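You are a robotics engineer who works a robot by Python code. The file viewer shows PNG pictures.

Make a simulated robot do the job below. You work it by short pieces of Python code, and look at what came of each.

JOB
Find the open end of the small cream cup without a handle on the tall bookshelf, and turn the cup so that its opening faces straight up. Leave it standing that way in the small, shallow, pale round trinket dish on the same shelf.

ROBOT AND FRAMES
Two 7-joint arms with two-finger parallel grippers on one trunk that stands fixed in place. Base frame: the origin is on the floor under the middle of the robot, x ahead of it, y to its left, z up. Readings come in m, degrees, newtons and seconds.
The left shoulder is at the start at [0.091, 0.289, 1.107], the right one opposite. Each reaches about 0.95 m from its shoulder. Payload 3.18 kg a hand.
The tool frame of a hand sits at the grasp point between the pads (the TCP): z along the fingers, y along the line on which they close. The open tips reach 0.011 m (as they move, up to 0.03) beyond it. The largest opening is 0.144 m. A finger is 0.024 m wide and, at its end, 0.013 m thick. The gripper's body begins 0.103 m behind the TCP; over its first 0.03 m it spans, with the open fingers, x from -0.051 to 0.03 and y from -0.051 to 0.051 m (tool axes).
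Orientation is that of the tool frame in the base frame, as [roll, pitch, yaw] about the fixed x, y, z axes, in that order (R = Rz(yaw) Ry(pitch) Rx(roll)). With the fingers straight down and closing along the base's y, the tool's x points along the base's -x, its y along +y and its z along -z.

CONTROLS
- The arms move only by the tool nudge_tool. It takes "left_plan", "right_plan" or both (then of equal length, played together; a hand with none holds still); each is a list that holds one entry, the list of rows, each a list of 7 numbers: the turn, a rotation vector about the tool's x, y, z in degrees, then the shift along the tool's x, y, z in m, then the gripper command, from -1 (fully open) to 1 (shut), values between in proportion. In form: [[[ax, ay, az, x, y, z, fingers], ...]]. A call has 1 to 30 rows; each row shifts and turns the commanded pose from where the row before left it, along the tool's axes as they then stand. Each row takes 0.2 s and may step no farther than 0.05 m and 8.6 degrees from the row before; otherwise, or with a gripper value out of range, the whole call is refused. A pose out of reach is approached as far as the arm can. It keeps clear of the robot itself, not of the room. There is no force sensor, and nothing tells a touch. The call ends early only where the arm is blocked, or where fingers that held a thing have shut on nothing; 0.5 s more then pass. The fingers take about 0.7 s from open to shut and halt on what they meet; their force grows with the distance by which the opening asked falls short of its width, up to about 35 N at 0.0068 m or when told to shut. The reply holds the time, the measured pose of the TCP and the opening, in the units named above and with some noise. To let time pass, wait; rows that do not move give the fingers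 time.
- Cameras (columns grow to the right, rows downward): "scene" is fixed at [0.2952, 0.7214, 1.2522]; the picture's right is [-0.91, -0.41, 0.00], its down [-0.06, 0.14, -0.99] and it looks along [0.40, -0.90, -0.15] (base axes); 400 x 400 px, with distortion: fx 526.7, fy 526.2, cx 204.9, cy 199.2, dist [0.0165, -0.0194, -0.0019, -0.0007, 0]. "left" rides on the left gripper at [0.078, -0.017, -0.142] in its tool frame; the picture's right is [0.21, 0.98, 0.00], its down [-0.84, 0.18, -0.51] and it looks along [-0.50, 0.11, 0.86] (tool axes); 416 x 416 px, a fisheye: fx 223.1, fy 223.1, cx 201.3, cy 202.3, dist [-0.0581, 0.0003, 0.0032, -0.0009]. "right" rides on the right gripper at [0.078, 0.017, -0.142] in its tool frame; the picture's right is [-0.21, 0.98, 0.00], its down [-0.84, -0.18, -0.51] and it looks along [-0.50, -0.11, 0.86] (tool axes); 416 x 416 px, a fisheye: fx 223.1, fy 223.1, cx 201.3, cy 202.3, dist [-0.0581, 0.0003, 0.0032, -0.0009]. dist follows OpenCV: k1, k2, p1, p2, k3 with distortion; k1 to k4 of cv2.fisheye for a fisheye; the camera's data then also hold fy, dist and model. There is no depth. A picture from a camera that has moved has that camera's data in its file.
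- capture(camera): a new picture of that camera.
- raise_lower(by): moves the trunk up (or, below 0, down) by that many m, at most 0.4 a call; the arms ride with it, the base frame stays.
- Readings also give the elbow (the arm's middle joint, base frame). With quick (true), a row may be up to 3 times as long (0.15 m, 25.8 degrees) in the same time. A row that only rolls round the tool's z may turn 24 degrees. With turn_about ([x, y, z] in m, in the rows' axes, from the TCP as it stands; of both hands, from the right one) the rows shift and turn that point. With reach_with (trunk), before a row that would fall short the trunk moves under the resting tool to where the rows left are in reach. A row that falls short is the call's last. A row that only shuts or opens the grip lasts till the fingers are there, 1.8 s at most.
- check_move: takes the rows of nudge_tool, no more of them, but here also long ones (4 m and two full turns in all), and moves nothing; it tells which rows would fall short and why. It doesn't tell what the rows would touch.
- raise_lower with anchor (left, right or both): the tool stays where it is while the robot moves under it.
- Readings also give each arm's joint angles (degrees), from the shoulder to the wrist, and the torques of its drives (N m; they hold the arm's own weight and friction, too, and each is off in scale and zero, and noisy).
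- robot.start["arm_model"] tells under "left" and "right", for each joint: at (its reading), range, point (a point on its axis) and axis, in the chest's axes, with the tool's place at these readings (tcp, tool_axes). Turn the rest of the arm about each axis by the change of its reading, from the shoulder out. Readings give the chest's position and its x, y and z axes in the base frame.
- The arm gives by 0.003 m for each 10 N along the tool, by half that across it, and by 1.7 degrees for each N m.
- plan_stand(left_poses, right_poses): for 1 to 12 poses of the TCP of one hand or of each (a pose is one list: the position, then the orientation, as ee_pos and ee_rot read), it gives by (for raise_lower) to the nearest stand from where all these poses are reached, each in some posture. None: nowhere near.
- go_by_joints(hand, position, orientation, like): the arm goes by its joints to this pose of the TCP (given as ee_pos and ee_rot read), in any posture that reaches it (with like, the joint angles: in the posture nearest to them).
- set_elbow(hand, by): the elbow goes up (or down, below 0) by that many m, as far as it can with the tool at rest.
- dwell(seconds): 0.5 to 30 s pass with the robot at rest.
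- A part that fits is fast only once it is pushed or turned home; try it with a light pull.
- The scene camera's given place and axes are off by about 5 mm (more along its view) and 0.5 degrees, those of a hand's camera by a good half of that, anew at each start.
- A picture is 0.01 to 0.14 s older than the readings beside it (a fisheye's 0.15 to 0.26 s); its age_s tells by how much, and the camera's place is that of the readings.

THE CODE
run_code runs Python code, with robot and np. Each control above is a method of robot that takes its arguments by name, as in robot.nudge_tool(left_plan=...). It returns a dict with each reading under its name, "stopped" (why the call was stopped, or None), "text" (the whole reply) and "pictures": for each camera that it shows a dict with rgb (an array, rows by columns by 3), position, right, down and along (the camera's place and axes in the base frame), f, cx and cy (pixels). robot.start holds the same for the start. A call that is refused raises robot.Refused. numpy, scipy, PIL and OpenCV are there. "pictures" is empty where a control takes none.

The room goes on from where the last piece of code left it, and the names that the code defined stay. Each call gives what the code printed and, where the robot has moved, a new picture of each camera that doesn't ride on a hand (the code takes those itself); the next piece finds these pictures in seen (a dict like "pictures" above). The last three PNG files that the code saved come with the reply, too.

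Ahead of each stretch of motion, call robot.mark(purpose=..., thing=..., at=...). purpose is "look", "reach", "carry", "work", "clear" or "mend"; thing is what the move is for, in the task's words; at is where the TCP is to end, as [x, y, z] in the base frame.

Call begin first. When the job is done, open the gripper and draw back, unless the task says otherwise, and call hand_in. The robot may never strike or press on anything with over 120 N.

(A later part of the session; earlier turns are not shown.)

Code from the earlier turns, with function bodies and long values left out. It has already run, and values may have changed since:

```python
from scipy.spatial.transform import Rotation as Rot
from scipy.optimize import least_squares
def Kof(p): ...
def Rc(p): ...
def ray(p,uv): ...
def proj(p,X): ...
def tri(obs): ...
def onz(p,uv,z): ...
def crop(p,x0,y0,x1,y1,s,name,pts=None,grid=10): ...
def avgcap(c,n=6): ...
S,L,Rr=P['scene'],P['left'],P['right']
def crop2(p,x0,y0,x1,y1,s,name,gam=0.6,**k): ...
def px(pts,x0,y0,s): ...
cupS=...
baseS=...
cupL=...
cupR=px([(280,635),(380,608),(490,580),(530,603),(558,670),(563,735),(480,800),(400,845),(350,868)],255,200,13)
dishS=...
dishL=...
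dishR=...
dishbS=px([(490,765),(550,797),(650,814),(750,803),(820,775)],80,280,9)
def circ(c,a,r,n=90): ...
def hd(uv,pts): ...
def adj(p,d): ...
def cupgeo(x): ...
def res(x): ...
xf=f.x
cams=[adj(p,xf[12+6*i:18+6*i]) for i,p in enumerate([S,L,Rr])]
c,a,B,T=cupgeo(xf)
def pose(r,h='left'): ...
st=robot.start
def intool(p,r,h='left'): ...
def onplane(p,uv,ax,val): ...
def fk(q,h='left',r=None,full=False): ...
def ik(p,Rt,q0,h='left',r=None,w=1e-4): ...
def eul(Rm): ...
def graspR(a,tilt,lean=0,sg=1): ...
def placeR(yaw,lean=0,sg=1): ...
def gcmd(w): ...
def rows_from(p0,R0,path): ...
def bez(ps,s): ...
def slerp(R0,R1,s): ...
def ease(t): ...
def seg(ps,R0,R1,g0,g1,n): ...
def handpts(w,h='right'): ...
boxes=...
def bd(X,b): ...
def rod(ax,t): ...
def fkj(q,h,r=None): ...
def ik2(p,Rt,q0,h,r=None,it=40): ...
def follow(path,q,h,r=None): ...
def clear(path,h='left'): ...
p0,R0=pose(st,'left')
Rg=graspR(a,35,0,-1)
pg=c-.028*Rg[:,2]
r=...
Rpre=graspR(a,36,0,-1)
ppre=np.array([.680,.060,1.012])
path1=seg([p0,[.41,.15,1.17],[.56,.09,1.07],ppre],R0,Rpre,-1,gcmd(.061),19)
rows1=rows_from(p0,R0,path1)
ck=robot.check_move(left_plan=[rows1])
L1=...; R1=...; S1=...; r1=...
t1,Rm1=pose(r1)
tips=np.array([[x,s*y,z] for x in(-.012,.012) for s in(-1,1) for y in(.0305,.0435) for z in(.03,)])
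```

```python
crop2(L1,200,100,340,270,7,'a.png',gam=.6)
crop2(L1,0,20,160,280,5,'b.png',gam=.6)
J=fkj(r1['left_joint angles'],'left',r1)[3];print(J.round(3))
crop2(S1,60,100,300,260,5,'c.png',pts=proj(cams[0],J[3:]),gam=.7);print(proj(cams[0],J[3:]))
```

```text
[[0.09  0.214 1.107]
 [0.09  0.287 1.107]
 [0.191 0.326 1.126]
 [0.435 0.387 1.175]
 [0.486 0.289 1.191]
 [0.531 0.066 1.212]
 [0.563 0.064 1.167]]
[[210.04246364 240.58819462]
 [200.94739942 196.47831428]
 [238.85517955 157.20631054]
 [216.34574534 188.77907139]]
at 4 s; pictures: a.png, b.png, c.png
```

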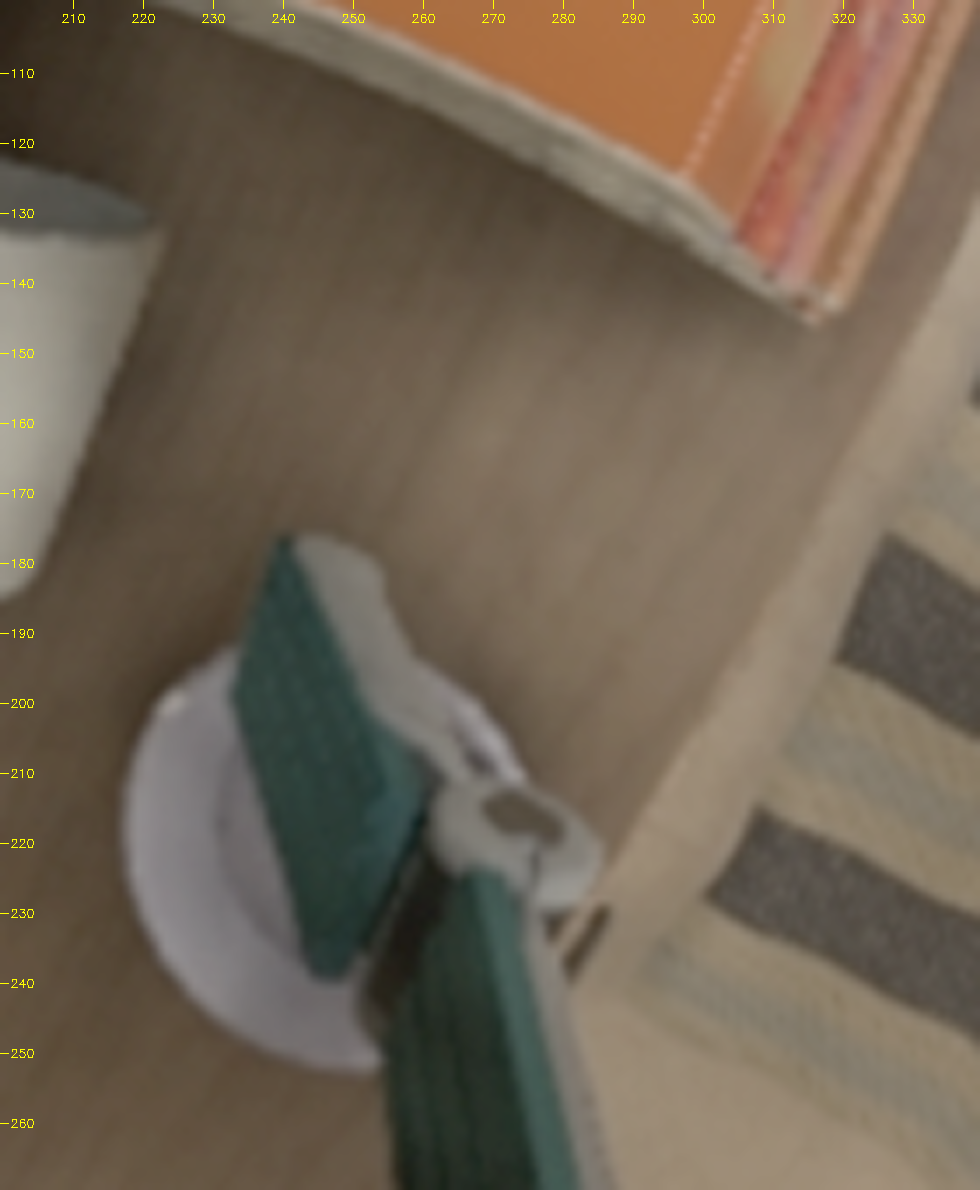

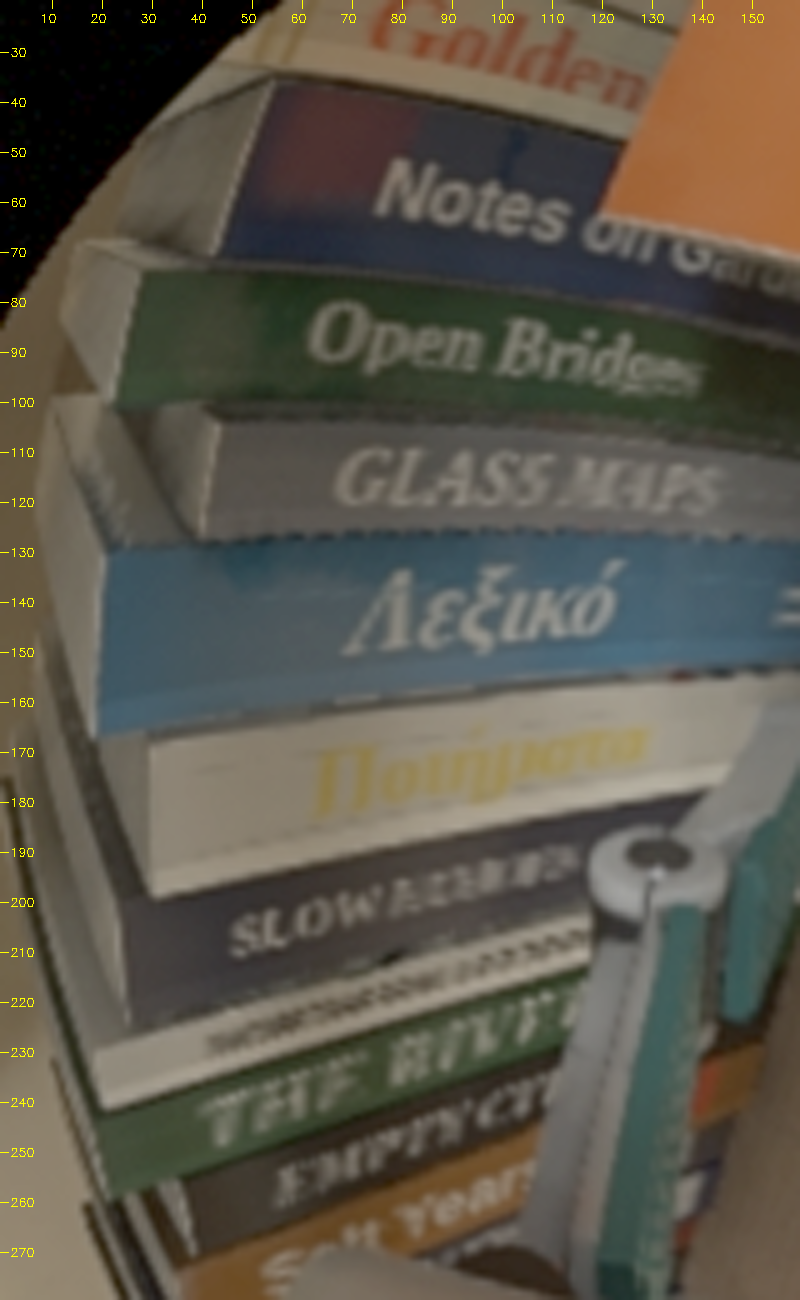

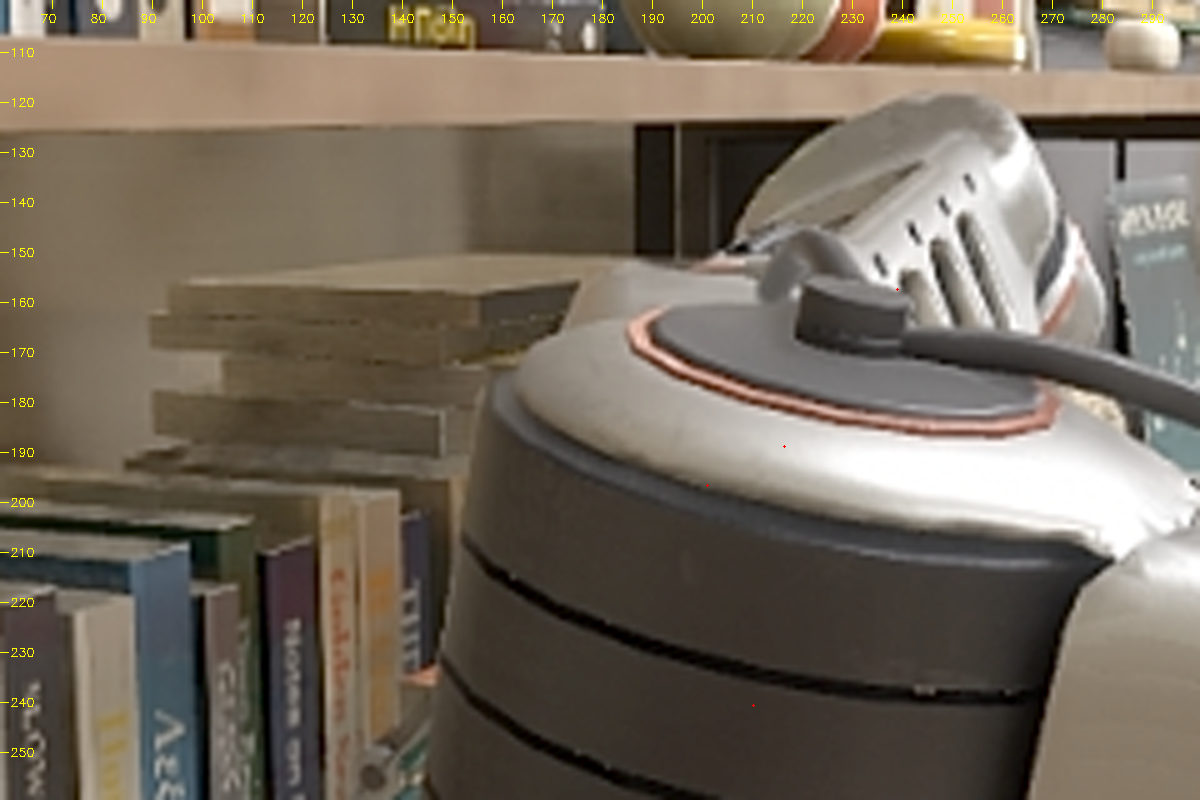

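```python
cupL1=px([(272,775),(270,700),(274,600),(280,400),(288,350),(450,326),(530,338),(620,365),(690,398),(710,420),(680,515),(640,615),(600,720),(562,815),(520,845),(440,850),(360,833),(300,802)],135,80,8)
rimL1=px([(300,367),(370,383),(450,407),(540,426),(630,432),(690,426),(450,326),(530,338),(620,365),(690,398)],135,80,8)
dishL1=px([(230,648),(170,690),(135,750),(123,830),(140,915),(190,995),(265,1053),(350,1071),(440,672),(490,716),(522,768)],200,100,7)
t0_,Rm0=pose(st)
def adjt(p,d,Rt): return adj(p,np.r_[Rt@d[:3],Rt@d[3:]])
def one(u,v,x0,y0,s): return tuple(px([(u,v)],x0,y0,s)[0])
# S, L0, R, L1
feats=dict(stb=((201.5,335),(125,217.5),(261.5,223.5),one(815,323,200,100,7)),
 stt=((200.5,241.5),(109,253),(274,264.5),one(682,178,200,100,7)),
 stt2=((139.6,235.3),None,None,one(598,214,0,20,5)),
 dot=((70.3,343),(162,265),(302.2,256),None),
 lab=((53,349),(174.3,267.8),(313.3,254),None),
 eq=(one(50,727,90,230,9),(142.5,268),None,one(194,489,135,80,8)),
 bl1=(one(132,558,60,100,5),None,None,one(96,737,0,20,5)),
 bl2=(one(188,546,60,100,5),None,None,one(106,548,0,20,5)),
 gm2=(one(238,586,60,100,5),None,None,one(218,420,0,20,5)),
 no2=(one(312,538,60,100,5),None,None,one(274,78,0,20,5)),
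 wh1=(one(76,614,60,100,5),None,None,one(152,897,0,20,5)),
 bar=(one(30,842,90,230,9),None,None,one(259,540,135,80,8)))
def camsof(x):
    return [adj(S,x[12:18]),adjt(L,x[18:24],Rm0),adj(Rr,x[24:30]),adjt(L1,x[18:24],Rm1)]
def res2(x,v=False):
    c,a,B,T=cupgeo(x);dx,dy,dh,dr,db=x[7:12];cams=camsof(x);zt,wx,wy=x[30:33]
    r=[]
    D=circ([dx,dy,x[0]+dh],[0,0,1],dr);DB=circ([dx,dy,x[0]],[0,0,1],db)
    for p,cp,dp in zip(cams,[cupS,cupL,cupR,cupL1],[dishS,dishL,dishR,dishL1]):
        r+=[hd(proj(p,np.r_[B,T]),cp)/.5,hd(proj(p,D),dp)/.6]
    r+=[hd(proj(cams[0],B),baseS)/.5,hd(proj(cams[0],DB),dishbS)/.5,hd(proj(cams[3],T),rimL1)/.7]
    for k,pr in feats.items():
        obs=[(p,uv) for p,uv in zip(cams,pr) if uv is not None];X,e=tri(obs)
        if v:print(k,X.round(4),e)
        r+=[np.concatenate([proj(p,X)[0]-uv for p,uv in obs])/.9]
    W=lambda P_:np.array(P_)@Rm1.T+t1
    r+=[(proj(cams[3],W([[wx,-wy,zt],[wx,wy,zt],[-wx,wy,zt]]))-px([(263,652),(840,772),(786,955)],135,80,8)).ravel()/.6]
    r+=[(proj(cams[0],W([[-wx,-wy,zt],[-wx,wy,zt]]))-px([(305,533),(588,765)],90,230,9)).ravel()/.6]
    r+=[(proj(cams[1],np.array([[wx,-.072,.011],[wx,.072,.011],[-wx,.072,.011]])@Rm0.T+t0_)-np.array([(112.3,160.7),(288.3,195.5),(279,217.5)])).ravel()/1.5]
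    sig=np.array([.005]*3+[.009]*3+([.003]*3+[.005]*3)*2)
    r+=[x[12:30]/sig,[(wx-.012)/.001,(wy-.0306)/.001]]
    if v:print([np.round(q,1) for q in r[-5:]])
    return np.concatenate(r)
f=least_squares(res2,np.r_[xf[:12],np.zeros(18),.028,.012,.0306],x_scale=.01);x2=f.x
np.set_printoptions(suppress=True,linewidth=160)
print(np.round(x2,4),f.cost);print(np.round(np.sqrt(np.diag(np.linalg.inv(f.jac.T@f.jac))),4));res2(x2,True)
cams=camsof(x2);c,a,B,T=cupgeo(x2);zs=x2[0];print(c,a)
D=circ([x2[7],x2[8],zs+x2[9]],[0,0,1],x2[10])
crop2(L1,135,100,295,260,7,'a.png',pts=proj(cams[3],np.r_[B,T,D]))
```

```text
[ 0.908   0.7502  0.0566  0.1189  0.0639  0.022   0.0301  0.6582  0.095   0.0175  0.0366  0.0296 -0.0015  0.0062  0.002  -0.0034 -0.0044  0.0017 -0.0019
 -0.0024 -0.0009 -0.007   0.0023 -0.0052  0.003  -0.0011 -0.0013 -0.0045 -0.0009 -0.0034  0.0315  0.0116  0.0313] 39.74946663594861
[0.0014 0.0009 0.0004 0.0061 0.0004 0.0002 0.0002 0.0007 0.0004 0.0005 0.0002 0.0007 0.0034 0.0036 0.0034 0.0039 0.0039 0.0042 0.0006 0.0005 0.0012 0.0027
 0.0014 0.0022 0.0024 0.002  0.0024 0.0037 0.0033 0.0038 0.0013 0.0003 0.0003]
stb [ 0.6317 -0.0139  0.9089] [array([-0.2,  0.5]), array([-0. ,  0.3]), array([-0.3,  0.4]), array([1. , 1.3])]
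stt [ 0.6329 -0.0149  1.0646] [array([0.1, 0.4]), array([-0.5,  0.4]), array([ 0.3, -0.4]), array([-0.1, -0.3])]
stt2 [ 0.7454 -0.0157  1.0656] [array([-0.1, -0.1]), array([0.2, 0. ])]
dot [0.7891 0.119  0.9223] [array([-0. , -0.2]), array([0.1, 0.1]), array([-0.1, -0.2])]
lab [0.7871 0.1596 0.9285] [array([0.2, 0.6]), array([-0.3,  0.3]), array([ 0.2, -0.2])]
eq [0.7868 0.0577 0.9534] [array([-0. , -0.1]), array([ 0.1, -0.1]), array([-0.1, -0.2])]
bl1 [0.7861 0.0728 1.1168] [array([0.1, 0.6]), array([-0.9,  0. ])]
bl2 [0.7874 0.0422 1.1163] [array([0. , 0.2]), array([-0.4, -0. ])]
gm2 [0.7828 0.0222 1.1006] [array([0. , 0.1]), array([-0.2, -0. ])]
no2 [ 0.788  -0.0302  1.1077] [array([0.1, 0.4]), array([-0.7, -0.1])]
wh1 [0.7838 0.1039 1.1058] [array([0., 0.]), array([-0.,  0.])]
bar [0.7859 0.0661 0.935 ] [array([-0.1, -0.1]), array([0.2, 0. ])]
[array([-0.5,  0.8, -0.2,  0.1, -1.2,  0.2]), array([-1.1,  0.2,  0.3,  0. ]), array([ 0.8, -0.5,  1.9, -0.5,  1.3,  0.1]), array([-0.3,  1.2,  0.4, -0.4, -0.5,  0.2, -0.6, -0.8, -0.3, -1.4,  0.5, -1. ,  1. , -0.4, -0.4, -0.9, -0.2, -0.7]), array([-0.4,  0.7])]
[0.75022343 0.05660439 0.93387593] [ 0.11768917 -0.98517593  0.12481047]
at 4 s; pictures: a.png
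```

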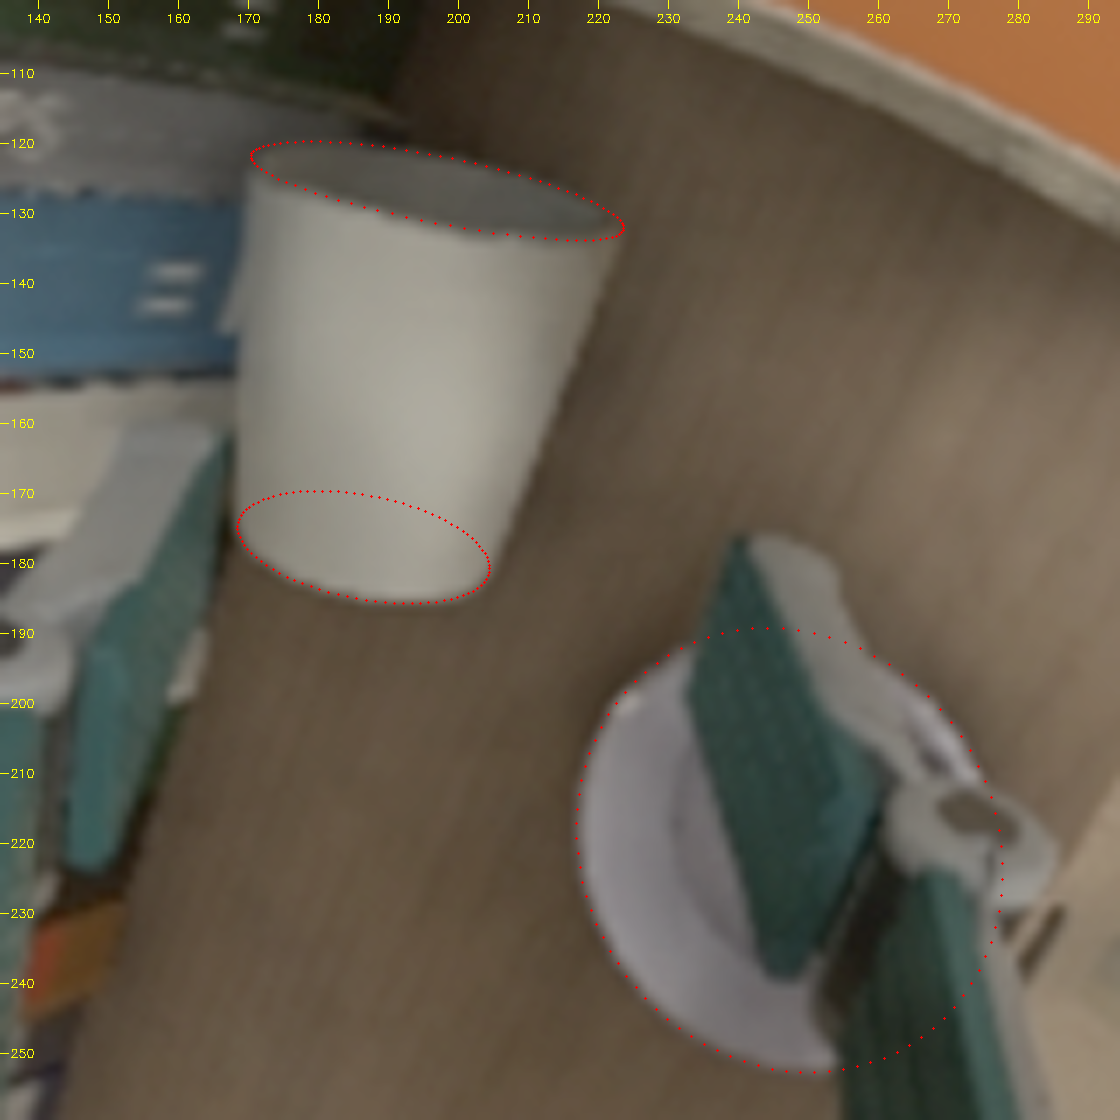

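```python
zt=x2[30]
def corners(p,Rm,w,th=.0125):
    return {(sx,sy):p+Rm@np.array([sx*.012,sy*(w/2+th),zt]) for sx in(-1,1) for sy in(-1,1)}
for roll in(-3,0,3):
    Rg=graspR(a,35,0,-1)@Rot.from_euler('z',roll,degrees=True).as_matrix()
    cc=c+.012*a  # contact section
    pg=cc-.012*Rg[:,0]+(0.002-zt)*Rg[:,2]
    print(roll,eul(Rg).round(1),pg.round(4),{k:(round(.7865-v[0],4) if k[1]<0 else round(v[2]-zs,4)) for k,v in corners(pg,Rg,.058).items()},(pg+Rg@[.076,-.018,-.141]).round(3))
Rg=graspR(a,35,0,-1)@Rot.from_euler('z',3,degrees=True).as_matrix()
pg=cc-.012*Rg[:,0]+(0.002-zt)*Rg[:,2]
pm=pg-.014*Rg[:,2]
cur=[ppre,Rpre]
def go(path,**k):
    rows=rows_from(cur[0],cur[1],path)
    r=robot.nudge_tool(left_plan=[rows],**k);cur[0],cur[1]=path[-1][0],path[-1][1]
    print('aim',cur[0].round(4),eul(cur[1]).round(1),'stopped',r['stopped']);print('\n'.join(l for l in r['text'].split('\n') if not l.startswith(('right','chest','trunk'))));return r
robot.mark(purpose='reach',thing='small cream cup',at=pg.tolist())
r2=go(seg([ppre,pm-.02*Rg[:,2],pm],Rpre,Rg,gcmd(.058),gcmd(.058),6))
S2=avgcap('scene');L2=avgcap('left');R2=avgcap('right')
t2,Rm2=pose(r2)
def tipsw(w): return np.array([[x,s*y,zt] for x in(-.012,.012) for s in(-1,1) for y in(w/2,w/2+.0125)])
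tw=tipsw(r2['left_gripper_width'])@Rm2.T+t2
L2c=adjt(L2,x2[18:24],Rm2)
crop2(L2,135,100,275,240,8,'a.png',pts=proj(L2c,np.r_[B,T,tw]))
crop2(S2,80,260,180,360,10,'b.png',pts=proj(cams[0],tw),gam=.7)
crop2(R2,245,220,335,310,11,'c.png',pts=proj(cams[2],[L2c['position']]),gam=.6)
```

```text
-3 [-145.3   -8.9  -80.7] [0.7326 0.0575 0.9575] {(-1, -1): np.float64(0.0044), (-1, 1): np.float64(-0.0013), (1, -1): np.float64(0.0006), (1, 1): np.float64(0.0024)} [ 0.677 -0.008  1.094]
0 [-145.    -7.2  -83.2] [0.7331 0.0576 0.9578] {(-1, -1): np.float64(0.0031), (-1, 1): np.float64(-0.0009), (1, -1): np.float64(0.0003), (1, 1): np.float64(0.0021)} [ 0.675 -0.01   1.092]
3 [-144.7   -5.4  -85.7] [0.7336 0.0577 0.9582] {(-1, -1): np.float64(0.0019), (-1, 1): np.float64(-0.0004), (1, -1): np.float64(0.0001), (1, 1): np.float64(0.0018)} [ 0.672 -0.011  1.09 ]
aim [0.7255 0.0581 0.9696] [-144.7   -5.4  -85.7] stopped None
time: 6.1
left_ee_pos: [0.7254, 0.0571, 0.9691]
left_ee_rot: [-144.8, -5.5, -85.7]
left_gripper_width: 0.0582
left_joint angles: [107.4, 18.3, -87.5, 89.4, -146.8, 97.3, -40.9]
left_joint torques: [25.06, 0.02, 10.64, -1.57, -0.88, -0.7, 0.09]
left_elbow: [0.4444, 0.3723, 1.1451]
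left joints allow a turn about the tool's z of: [150.0, -220.0]
at 6 s; pictures: scene, a.png, b.png, c.png
```

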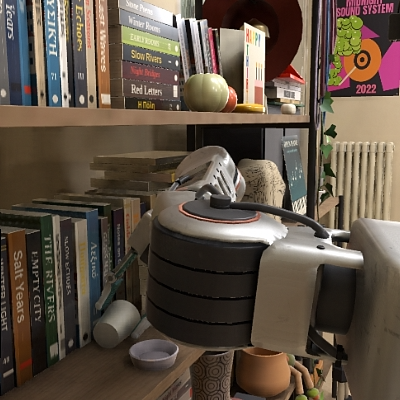

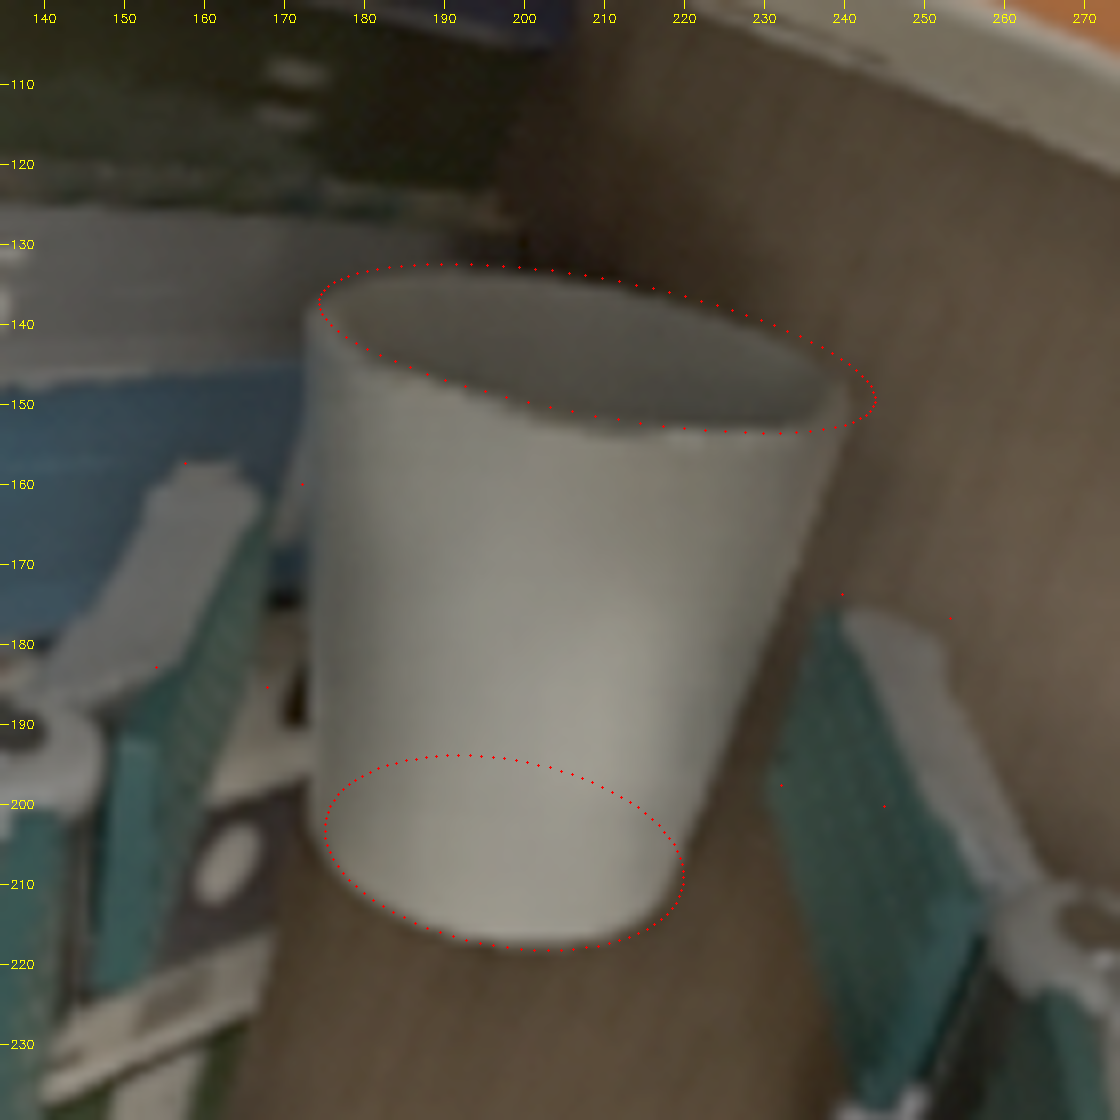

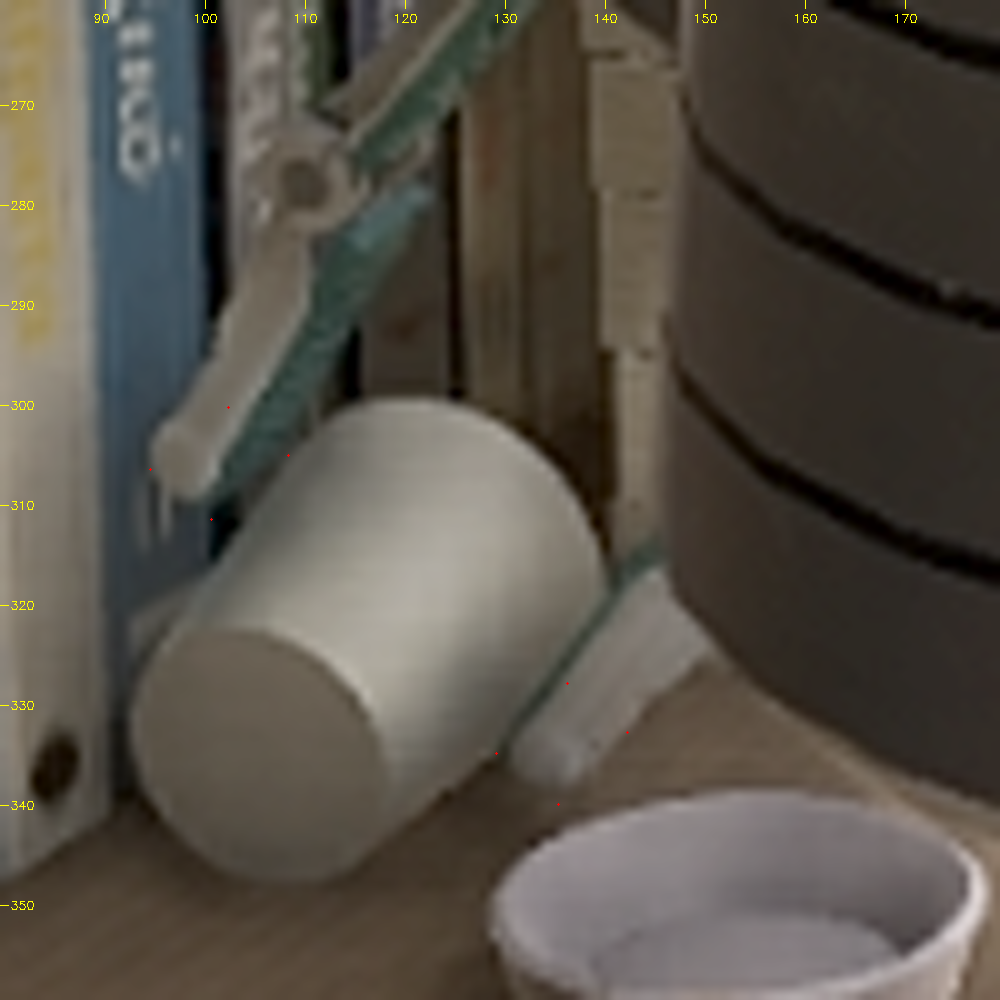

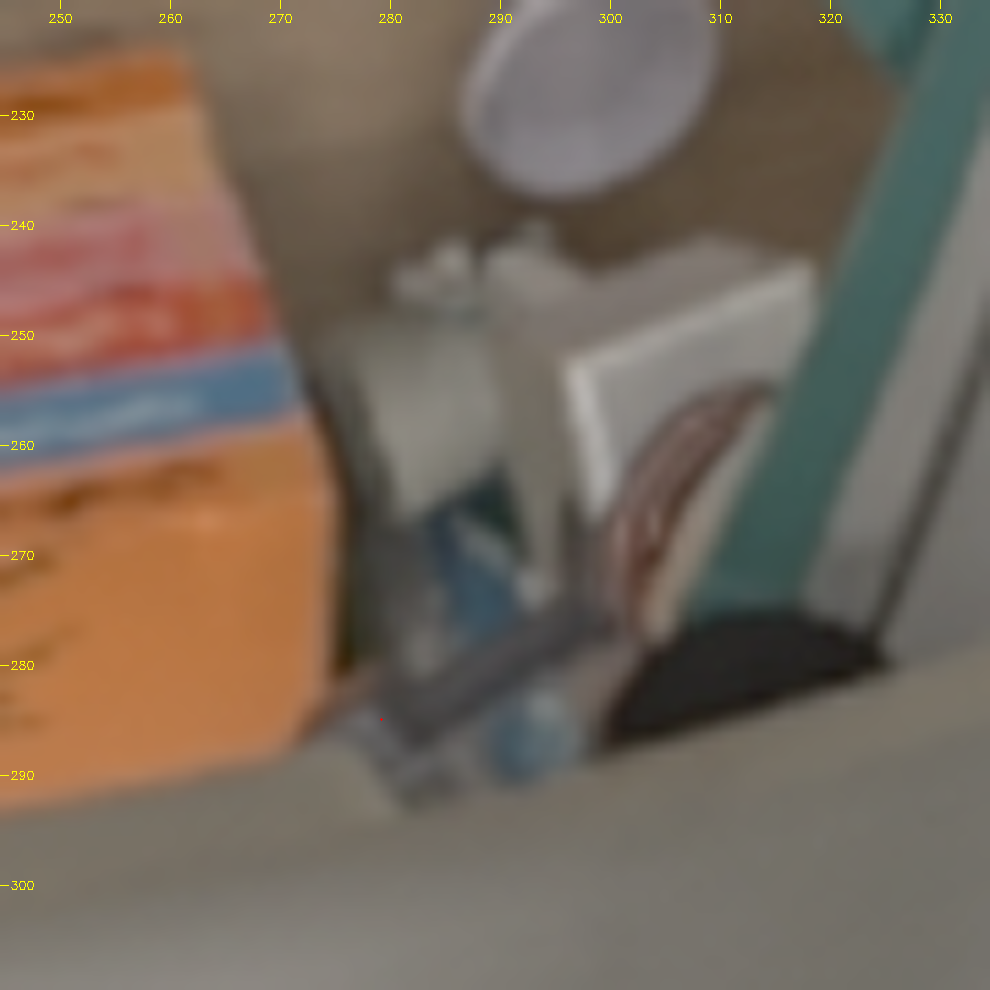

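```python
rr=[robot.capture(camera='left') for i in range(4)]
print(rr[0].keys());print([q['pictures']['left']['position'] for q in rr],[q['pictures']['left']['along'] for q in rr])
for p_,r_ in[(L,st),(L1,r1),(L2,r2)]:
    q=intool(p_,r_);print(q['position'].round(4),q['along'].round(4),q['right'].round(4))
cupL2=px([(306,330),(305,450),(305,600),(308,740),(314,840),(345,890),(420,928),(520,947),(610,935),(665,900),(700,815),(750,680),(800,555),(840,455),(849,405),(800,352),(720,313),(620,286),(520,273),(420,270),(345,287)],135,100,8)
rimL2=px([(345,335),(400,370),(480,398),(560,418),(660,436),(760,437),(820,430)],135,100,8)
CT=[intool(p_,r_) for p_,r_ in[(L,st),(L1,r1),(L2,r2)]]
Cp=np.mean([q['position'] for q in CT],0);CR=Rot.from_matrix([Rc(q) for q in CT]).mean().as_matrix()
def toolof(p):
    Rm=Rc(p)@CR.T;return p['position']-Rm@Cp,Rm
TT=[toolof(p) for p in(L,L1,L2)];print([(t.round(4),eul(Rm).round(2)) for t,Rm in TT])
f2=dict((k,v+(None,)) for k,v in feats.items())
f2['dot']=feats['dot']+(one(227,862,135,100,8),)
f2['geq']=(None,None,None,one(285,178,135,80,8),one(293,93,135,100,8))
def cams3(x):
    return [adj(S,x[12:18]),adjt(L,x[18:24],TT[0][1]),adj(Rr,x[24:30]),adjt(L1,x[18:24],TT[1][1]),adjt(L2,x[18:24],TT[2][1])]
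def res3(x,v=False):
    c,a,B,T=cupgeo(x);dx,dy,dh,dr,db=x[7:12];cams=cams3(x);zt,wx,wy=x[30:33]
    r=[]
    D=circ([dx,dy,x[0]+dh],[0,0,1],dr);DB=circ([dx,dy,x[0]],[0,0,1],db)
    for p,cp,dp in zip(cams,[cupS,cupL,cupR,cupL1],[dishS,dishL,dishR,dishL1]):
        r+=[hd(proj(p,np.r_[B,T]),cp)/.6,hd(proj(p,D),dp)/.6]
    r+=[hd(proj(cams[0],B),baseS)/.5,hd(proj(cams[0],DB),dishbS)/.5,hd(proj(cams[3],T),rimL1)/.7]
    for k,pr in f2.items():
        obs=[(p,uv) for p,uv in zip(cams,pr) if uv is not None];X,e=tri(obs)
        if v:print(k,X.round(4),e)
        r+=[np.concatenate([proj(p,X)[0]-uv for p,uv in obs])/.9]
    r+=[hd(proj(cams[4],np.r_[B,T]),cupL2)/.5,hd(proj(cams[4],T),rimL2)/.8]
    W=lambda P_,i:np.array(P_)@TT[i][1].T+TT[i][0]
    r+=[(proj(cams[3],W([[wx,-wy,zt],[wx,wy,zt],[-wx,wy,zt]],1))-px([(263,652),(840,772),(786,955)],135,80,8)).ravel()/.6]
    r+=[(proj(cams[0],W([[-wx,-wy,zt],[-wx,wy,zt]],1))-px([(305,533),(588,765)],90,230,9)).ravel()/.6]
    w2=wy-.0015
    r+=[(proj(cams[4],W([[wx,-w2,zt],[wx,w2,zt],[-wx,w2,zt]],2))-px([(277,495),(823,610),(768,792)],135,100,8)).ravel()/.6]
    r+=[(proj(cams[0],W([[-wx,-w2,zt],[-wx,w2,zt]],2))-px([(210,511),(499,752)],80,260,10)).ravel()/.6]
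    r+=[(proj(cams[1],W([[wx,-.072,.011],[wx,.072,.011],[-wx,.072,.011]],0))-np.array([(112.3,160.7),(288.3,195.5),(279,217.5)])).ravel()/1.5]
    sig=np.array([.005]*3+[.009]*3+([.003]*3+[.005]*3)*2)
    r+=[x[12:30]/sig,[(wx-.012)/.001,(wy-.0306)/.001,(zt-.0295)/.0007]]
    if v:print(*[np.round(q,1) for q in r[-9:]],sep='\n')
    return np.concatenate(r)
f=least_squares(res3,x2,x_scale=.01,loss='soft_l1');x3=f.x
print(np.round(x3,4),f.cost);res3(x3,True)
cams=cams3(x3);c,a,B,T=cupgeo(x3);zs=x3[0];zt=x3[30];print(c,a)
print('cup in tool',TT[2][1].T@(c-TT[2][0]),TT[2][1].T@a)
crop2(L2,135,100,275,240,8,'a.png',pts=proj(cams[4],np.r_[B,T,tipsw(.0582)@TT[2][1].T+TT[2][0]]))
crop2(L2,0,0,416,416,2,'b.png',grid=0,gam=.7)
```

```text
dict_keys(['stopped', 'text', 'taken', 'pictures'])
[array([ 0.6636, -0.0138,  1.1017]), array([ 0.6636, -0.0138,  1.1017]), array([ 0.6636, -0.0138,  1.1017]), array([ 0.6636, -0.0138,  1.1017])] [array([ 0.3774,  0.4488, -0.8101]), array([ 0.3774,  0.4488, -0.8101]), array([ 0.3774,  0.4488, -0.8101]), array([ 0.3774,  0.4488, -0.8101])]
[ 0.0774 -0.0164 -0.1395] [-0.4951  0.1041  0.8626] [0.2068 0.9784 0.0005]
[ 0.0801 -0.0164 -0.1411] [-0.4945  0.1098  0.8623] [ 0.211   0.9774 -0.0035]
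[ 0.0785 -0.0177 -0.1413] [-0.495   0.1066  0.8624] [ 0.2095  0.9778 -0.0007]
[(array([0.3101, 0.1475, 1.2905]), array([-179.8 ,    0.  ,  179.97])), (array([0.6789, 0.0575, 1.0108]), array([-143.94,   -7.07,  -83.72])), (array([0.7257, 0.0574, 0.9701]), array([-144.77,   -5.5 ,  -85.68]))]
[ 0.9096  0.7498  0.056   0.1222  0.0633  0.0219  0.0299  0.6575  0.0935  0.0168  0.0364  0.0303 -0.0051  0.0013  0.0025  0.0002 -0.0098  0.0051 -0.0012
 -0.0001 -0.0019  0.0019  0.0024 -0.0073  0.0024 -0.001  -0.0018 -0.0064 -0.0029 -0.0029  0.0301  0.0115  0.031 ] 50.17287023397445
stb [ 0.6316 -0.015   0.9098] [array([-0.1,  0.3]), array([0.2, 0.2]), array([-0.5,  0.4]), array([0.8, 1.1])]
stt [ 0.6318 -0.0155  1.0657] [array([ 0. , -0.1]), array([-0.5, -0.1]), array([ 0.3, -0.4]), array([-2.6, -0.4])]
stt2 [ 0.7441 -0.0165  1.0662] [array([0., 0.]), array([-0.1, -0. ])]
dot [0.7881 0.1181 0.9239] [array([ 0.1, -0.1]), array([0.2, 0.2]), array([-0.1, -0.1]), array([ 0.2, -0.2])]
lab [0.786  0.1585 0.93  ] [array([0.4, 0.9]), array([-0.4,  0.4]), array([ 0.3, -0.2])]
eq [0.7859 0.0569 0.9549] [array([ 0.1, -0.1]), array([ 0.1, -0.2]), array([-0.4, -0.3])]
bl1 [0.7839 0.0722 1.1179] [array([0.1, 0.7]), array([-1.1,  0. ])]
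bl2 [0.7854 0.0416 1.1173] [array([0. , 0.3]), array([-0.6, -0. ])]
gm2 [0.781  0.0216 1.1016] [array([0. , 0.2]), array([-0.3, -0. ])]
no2 [ 0.7866 -0.0309  1.1086] [array([0.1, 0.4]), array([-0.7, -0.1])]
wh1 [0.7815 0.1032 1.107 ] [array([0. , 0.2]), array([-0.3,  0. ])]
bar [0.7851 0.0654 0.9364] [array([-0., -0.]), array([0., 0.])]
geq [0.785  0.0089 0.9602] [array([-0.3,  0.1]), array([ 0.4, -0.2])]
[ 0.3  1.   1.6  1.3  0.5  1.   0.1 -0.3 -0.8 -0.3 -0.1 -0.8 -0.5 -0.3 -2.7 -1.7 -0.2  0.1 -0.5 -0.7 -2.4]
[-1.5 -0.1  0.4  0.7  1.2  0.5  0.3]
[ 0.   0.3  0.   0.1 -1.   0.2]
[ 0.2  0.4  1.5 -0.6]
[ 0.1  0.3  0.8 -0.1  0.1  0.3]
[-1.   0.3 -0.6 -0.3]
[ 0.6  0.1  0.   0.5 -0.4  0.7]
[-1.   0.3  0.5  0.  -1.1  0.6 -0.4 -0.  -0.6  0.4  0.5 -1.5  0.8 -0.3 -0.6 -1.3 -0.6 -0.6]
[-0.5  0.4  0.8]
[0.74983149 0.05601322 0.93526157] [ 0.12096846 -0.98481226  0.12454496]
cup in tool [-0.00013193  0.00066694  0.04241122] [ 0.998507   -0.05453369  0.00313839]
at 6 s; pictures: a.png, b.png
```

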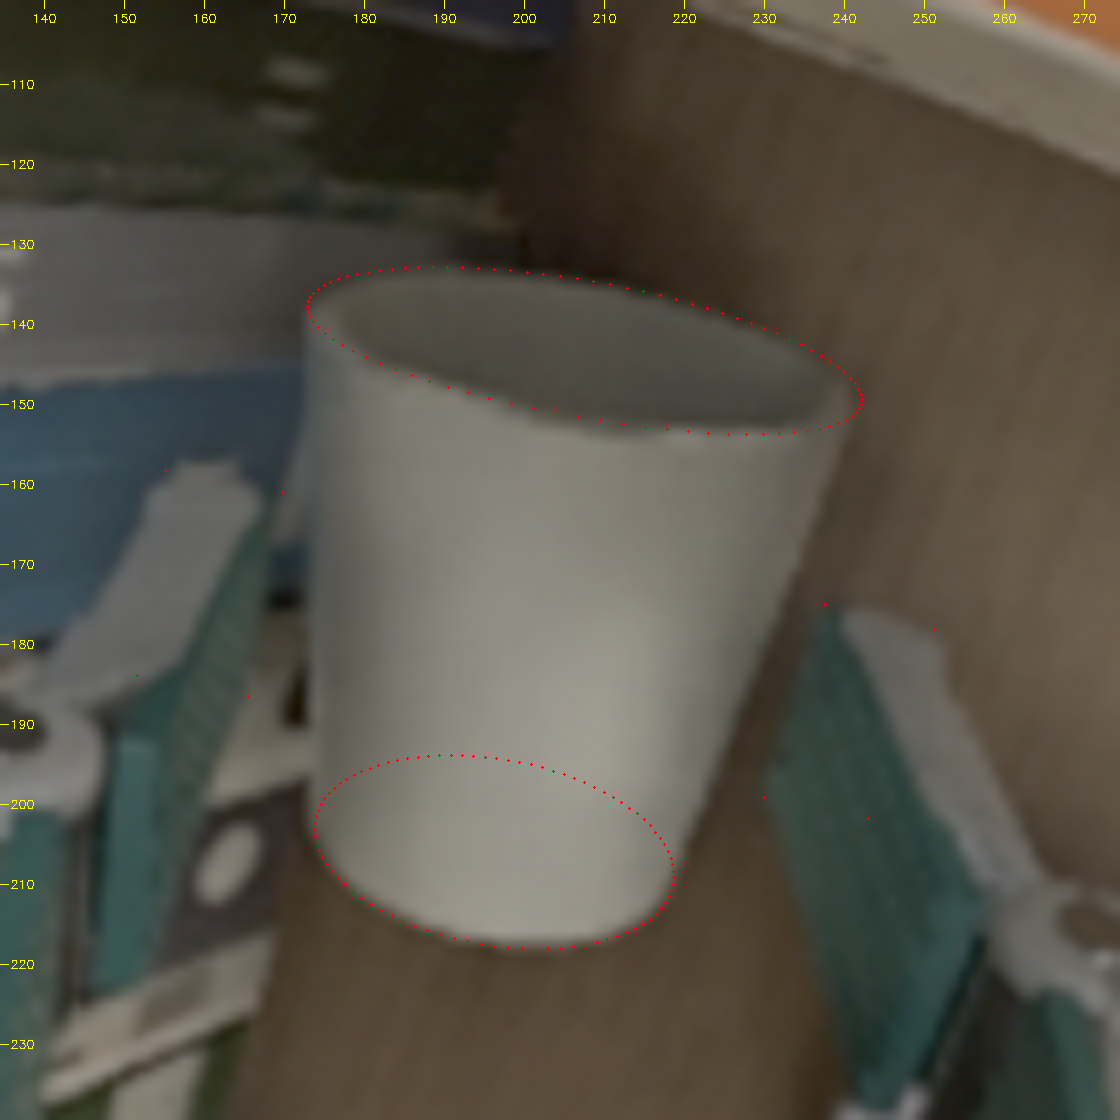

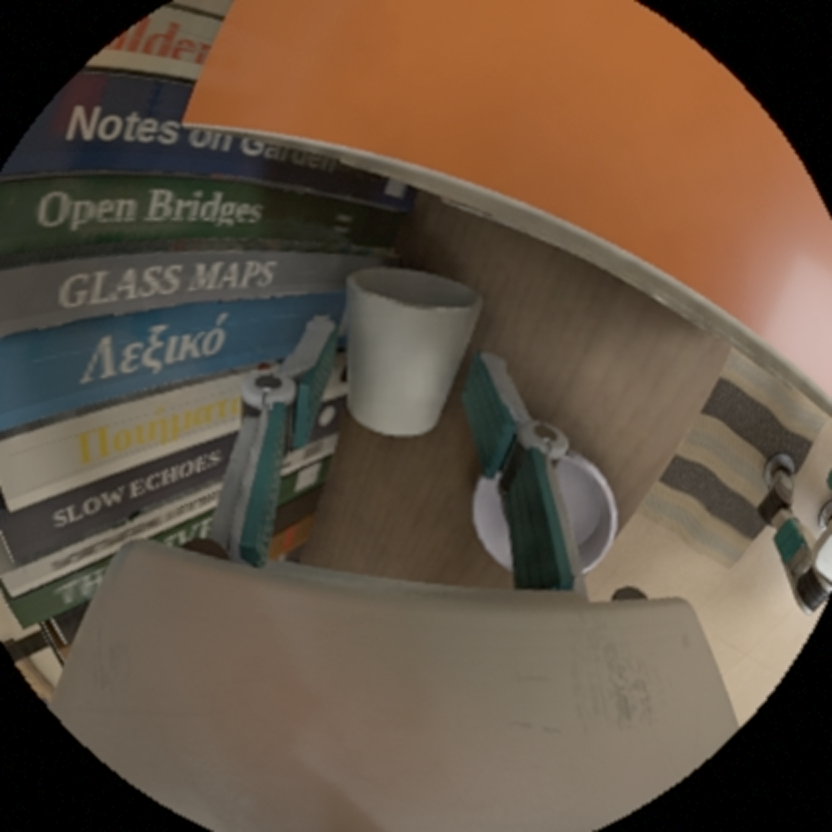

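```python
pg=pm+Rg@np.array([0,.0004,.015])
robot.mark(purpose='reach',thing='small cream cup',at=pg.tolist())
path=[(pm+(pg-pm)*s,Rg,gcmd(w)) for s,w in[(.25,.058),(.55,.058),(.78,.058),(.92,.055),(1,.055)]]+[(pg,Rg,gcmd(.047))]
r3=go(path)
S3=avgcap('scene');L3=avgcap('left')
crop2(L3,135,100,275,240,7,'a.png')
crop2(S3,80,260,180,360,10,'b.png',gam=.7)
print(toolof(L3)[0])
```

```text
aim [0.7339 0.0576 0.9571] [-144.7   -5.4  -85.7] stopped None
time: 8.7
left_ee_pos: [0.7346, 0.0571, 0.9578]
left_ee_rot: [-144.8, -5.5, -85.7]
left_gripper_width: 0.0522
left_joint angles: [107.1, 17.9, -89.0, 87.8, -146.1, 94.8, -40.2]
left_joint torques: [25.7, 0.16, 10.51, -1.57, -0.81, -0.52, 0.11]
left_elbow: [0.4435, 0.3702, 1.1401]
left joints allow a turn about the tool's z of: [150.0, -220.0]
[0.73269718 0.05851679 0.95718479]
at 9 s; pictures: scene, a.png, b.png
```

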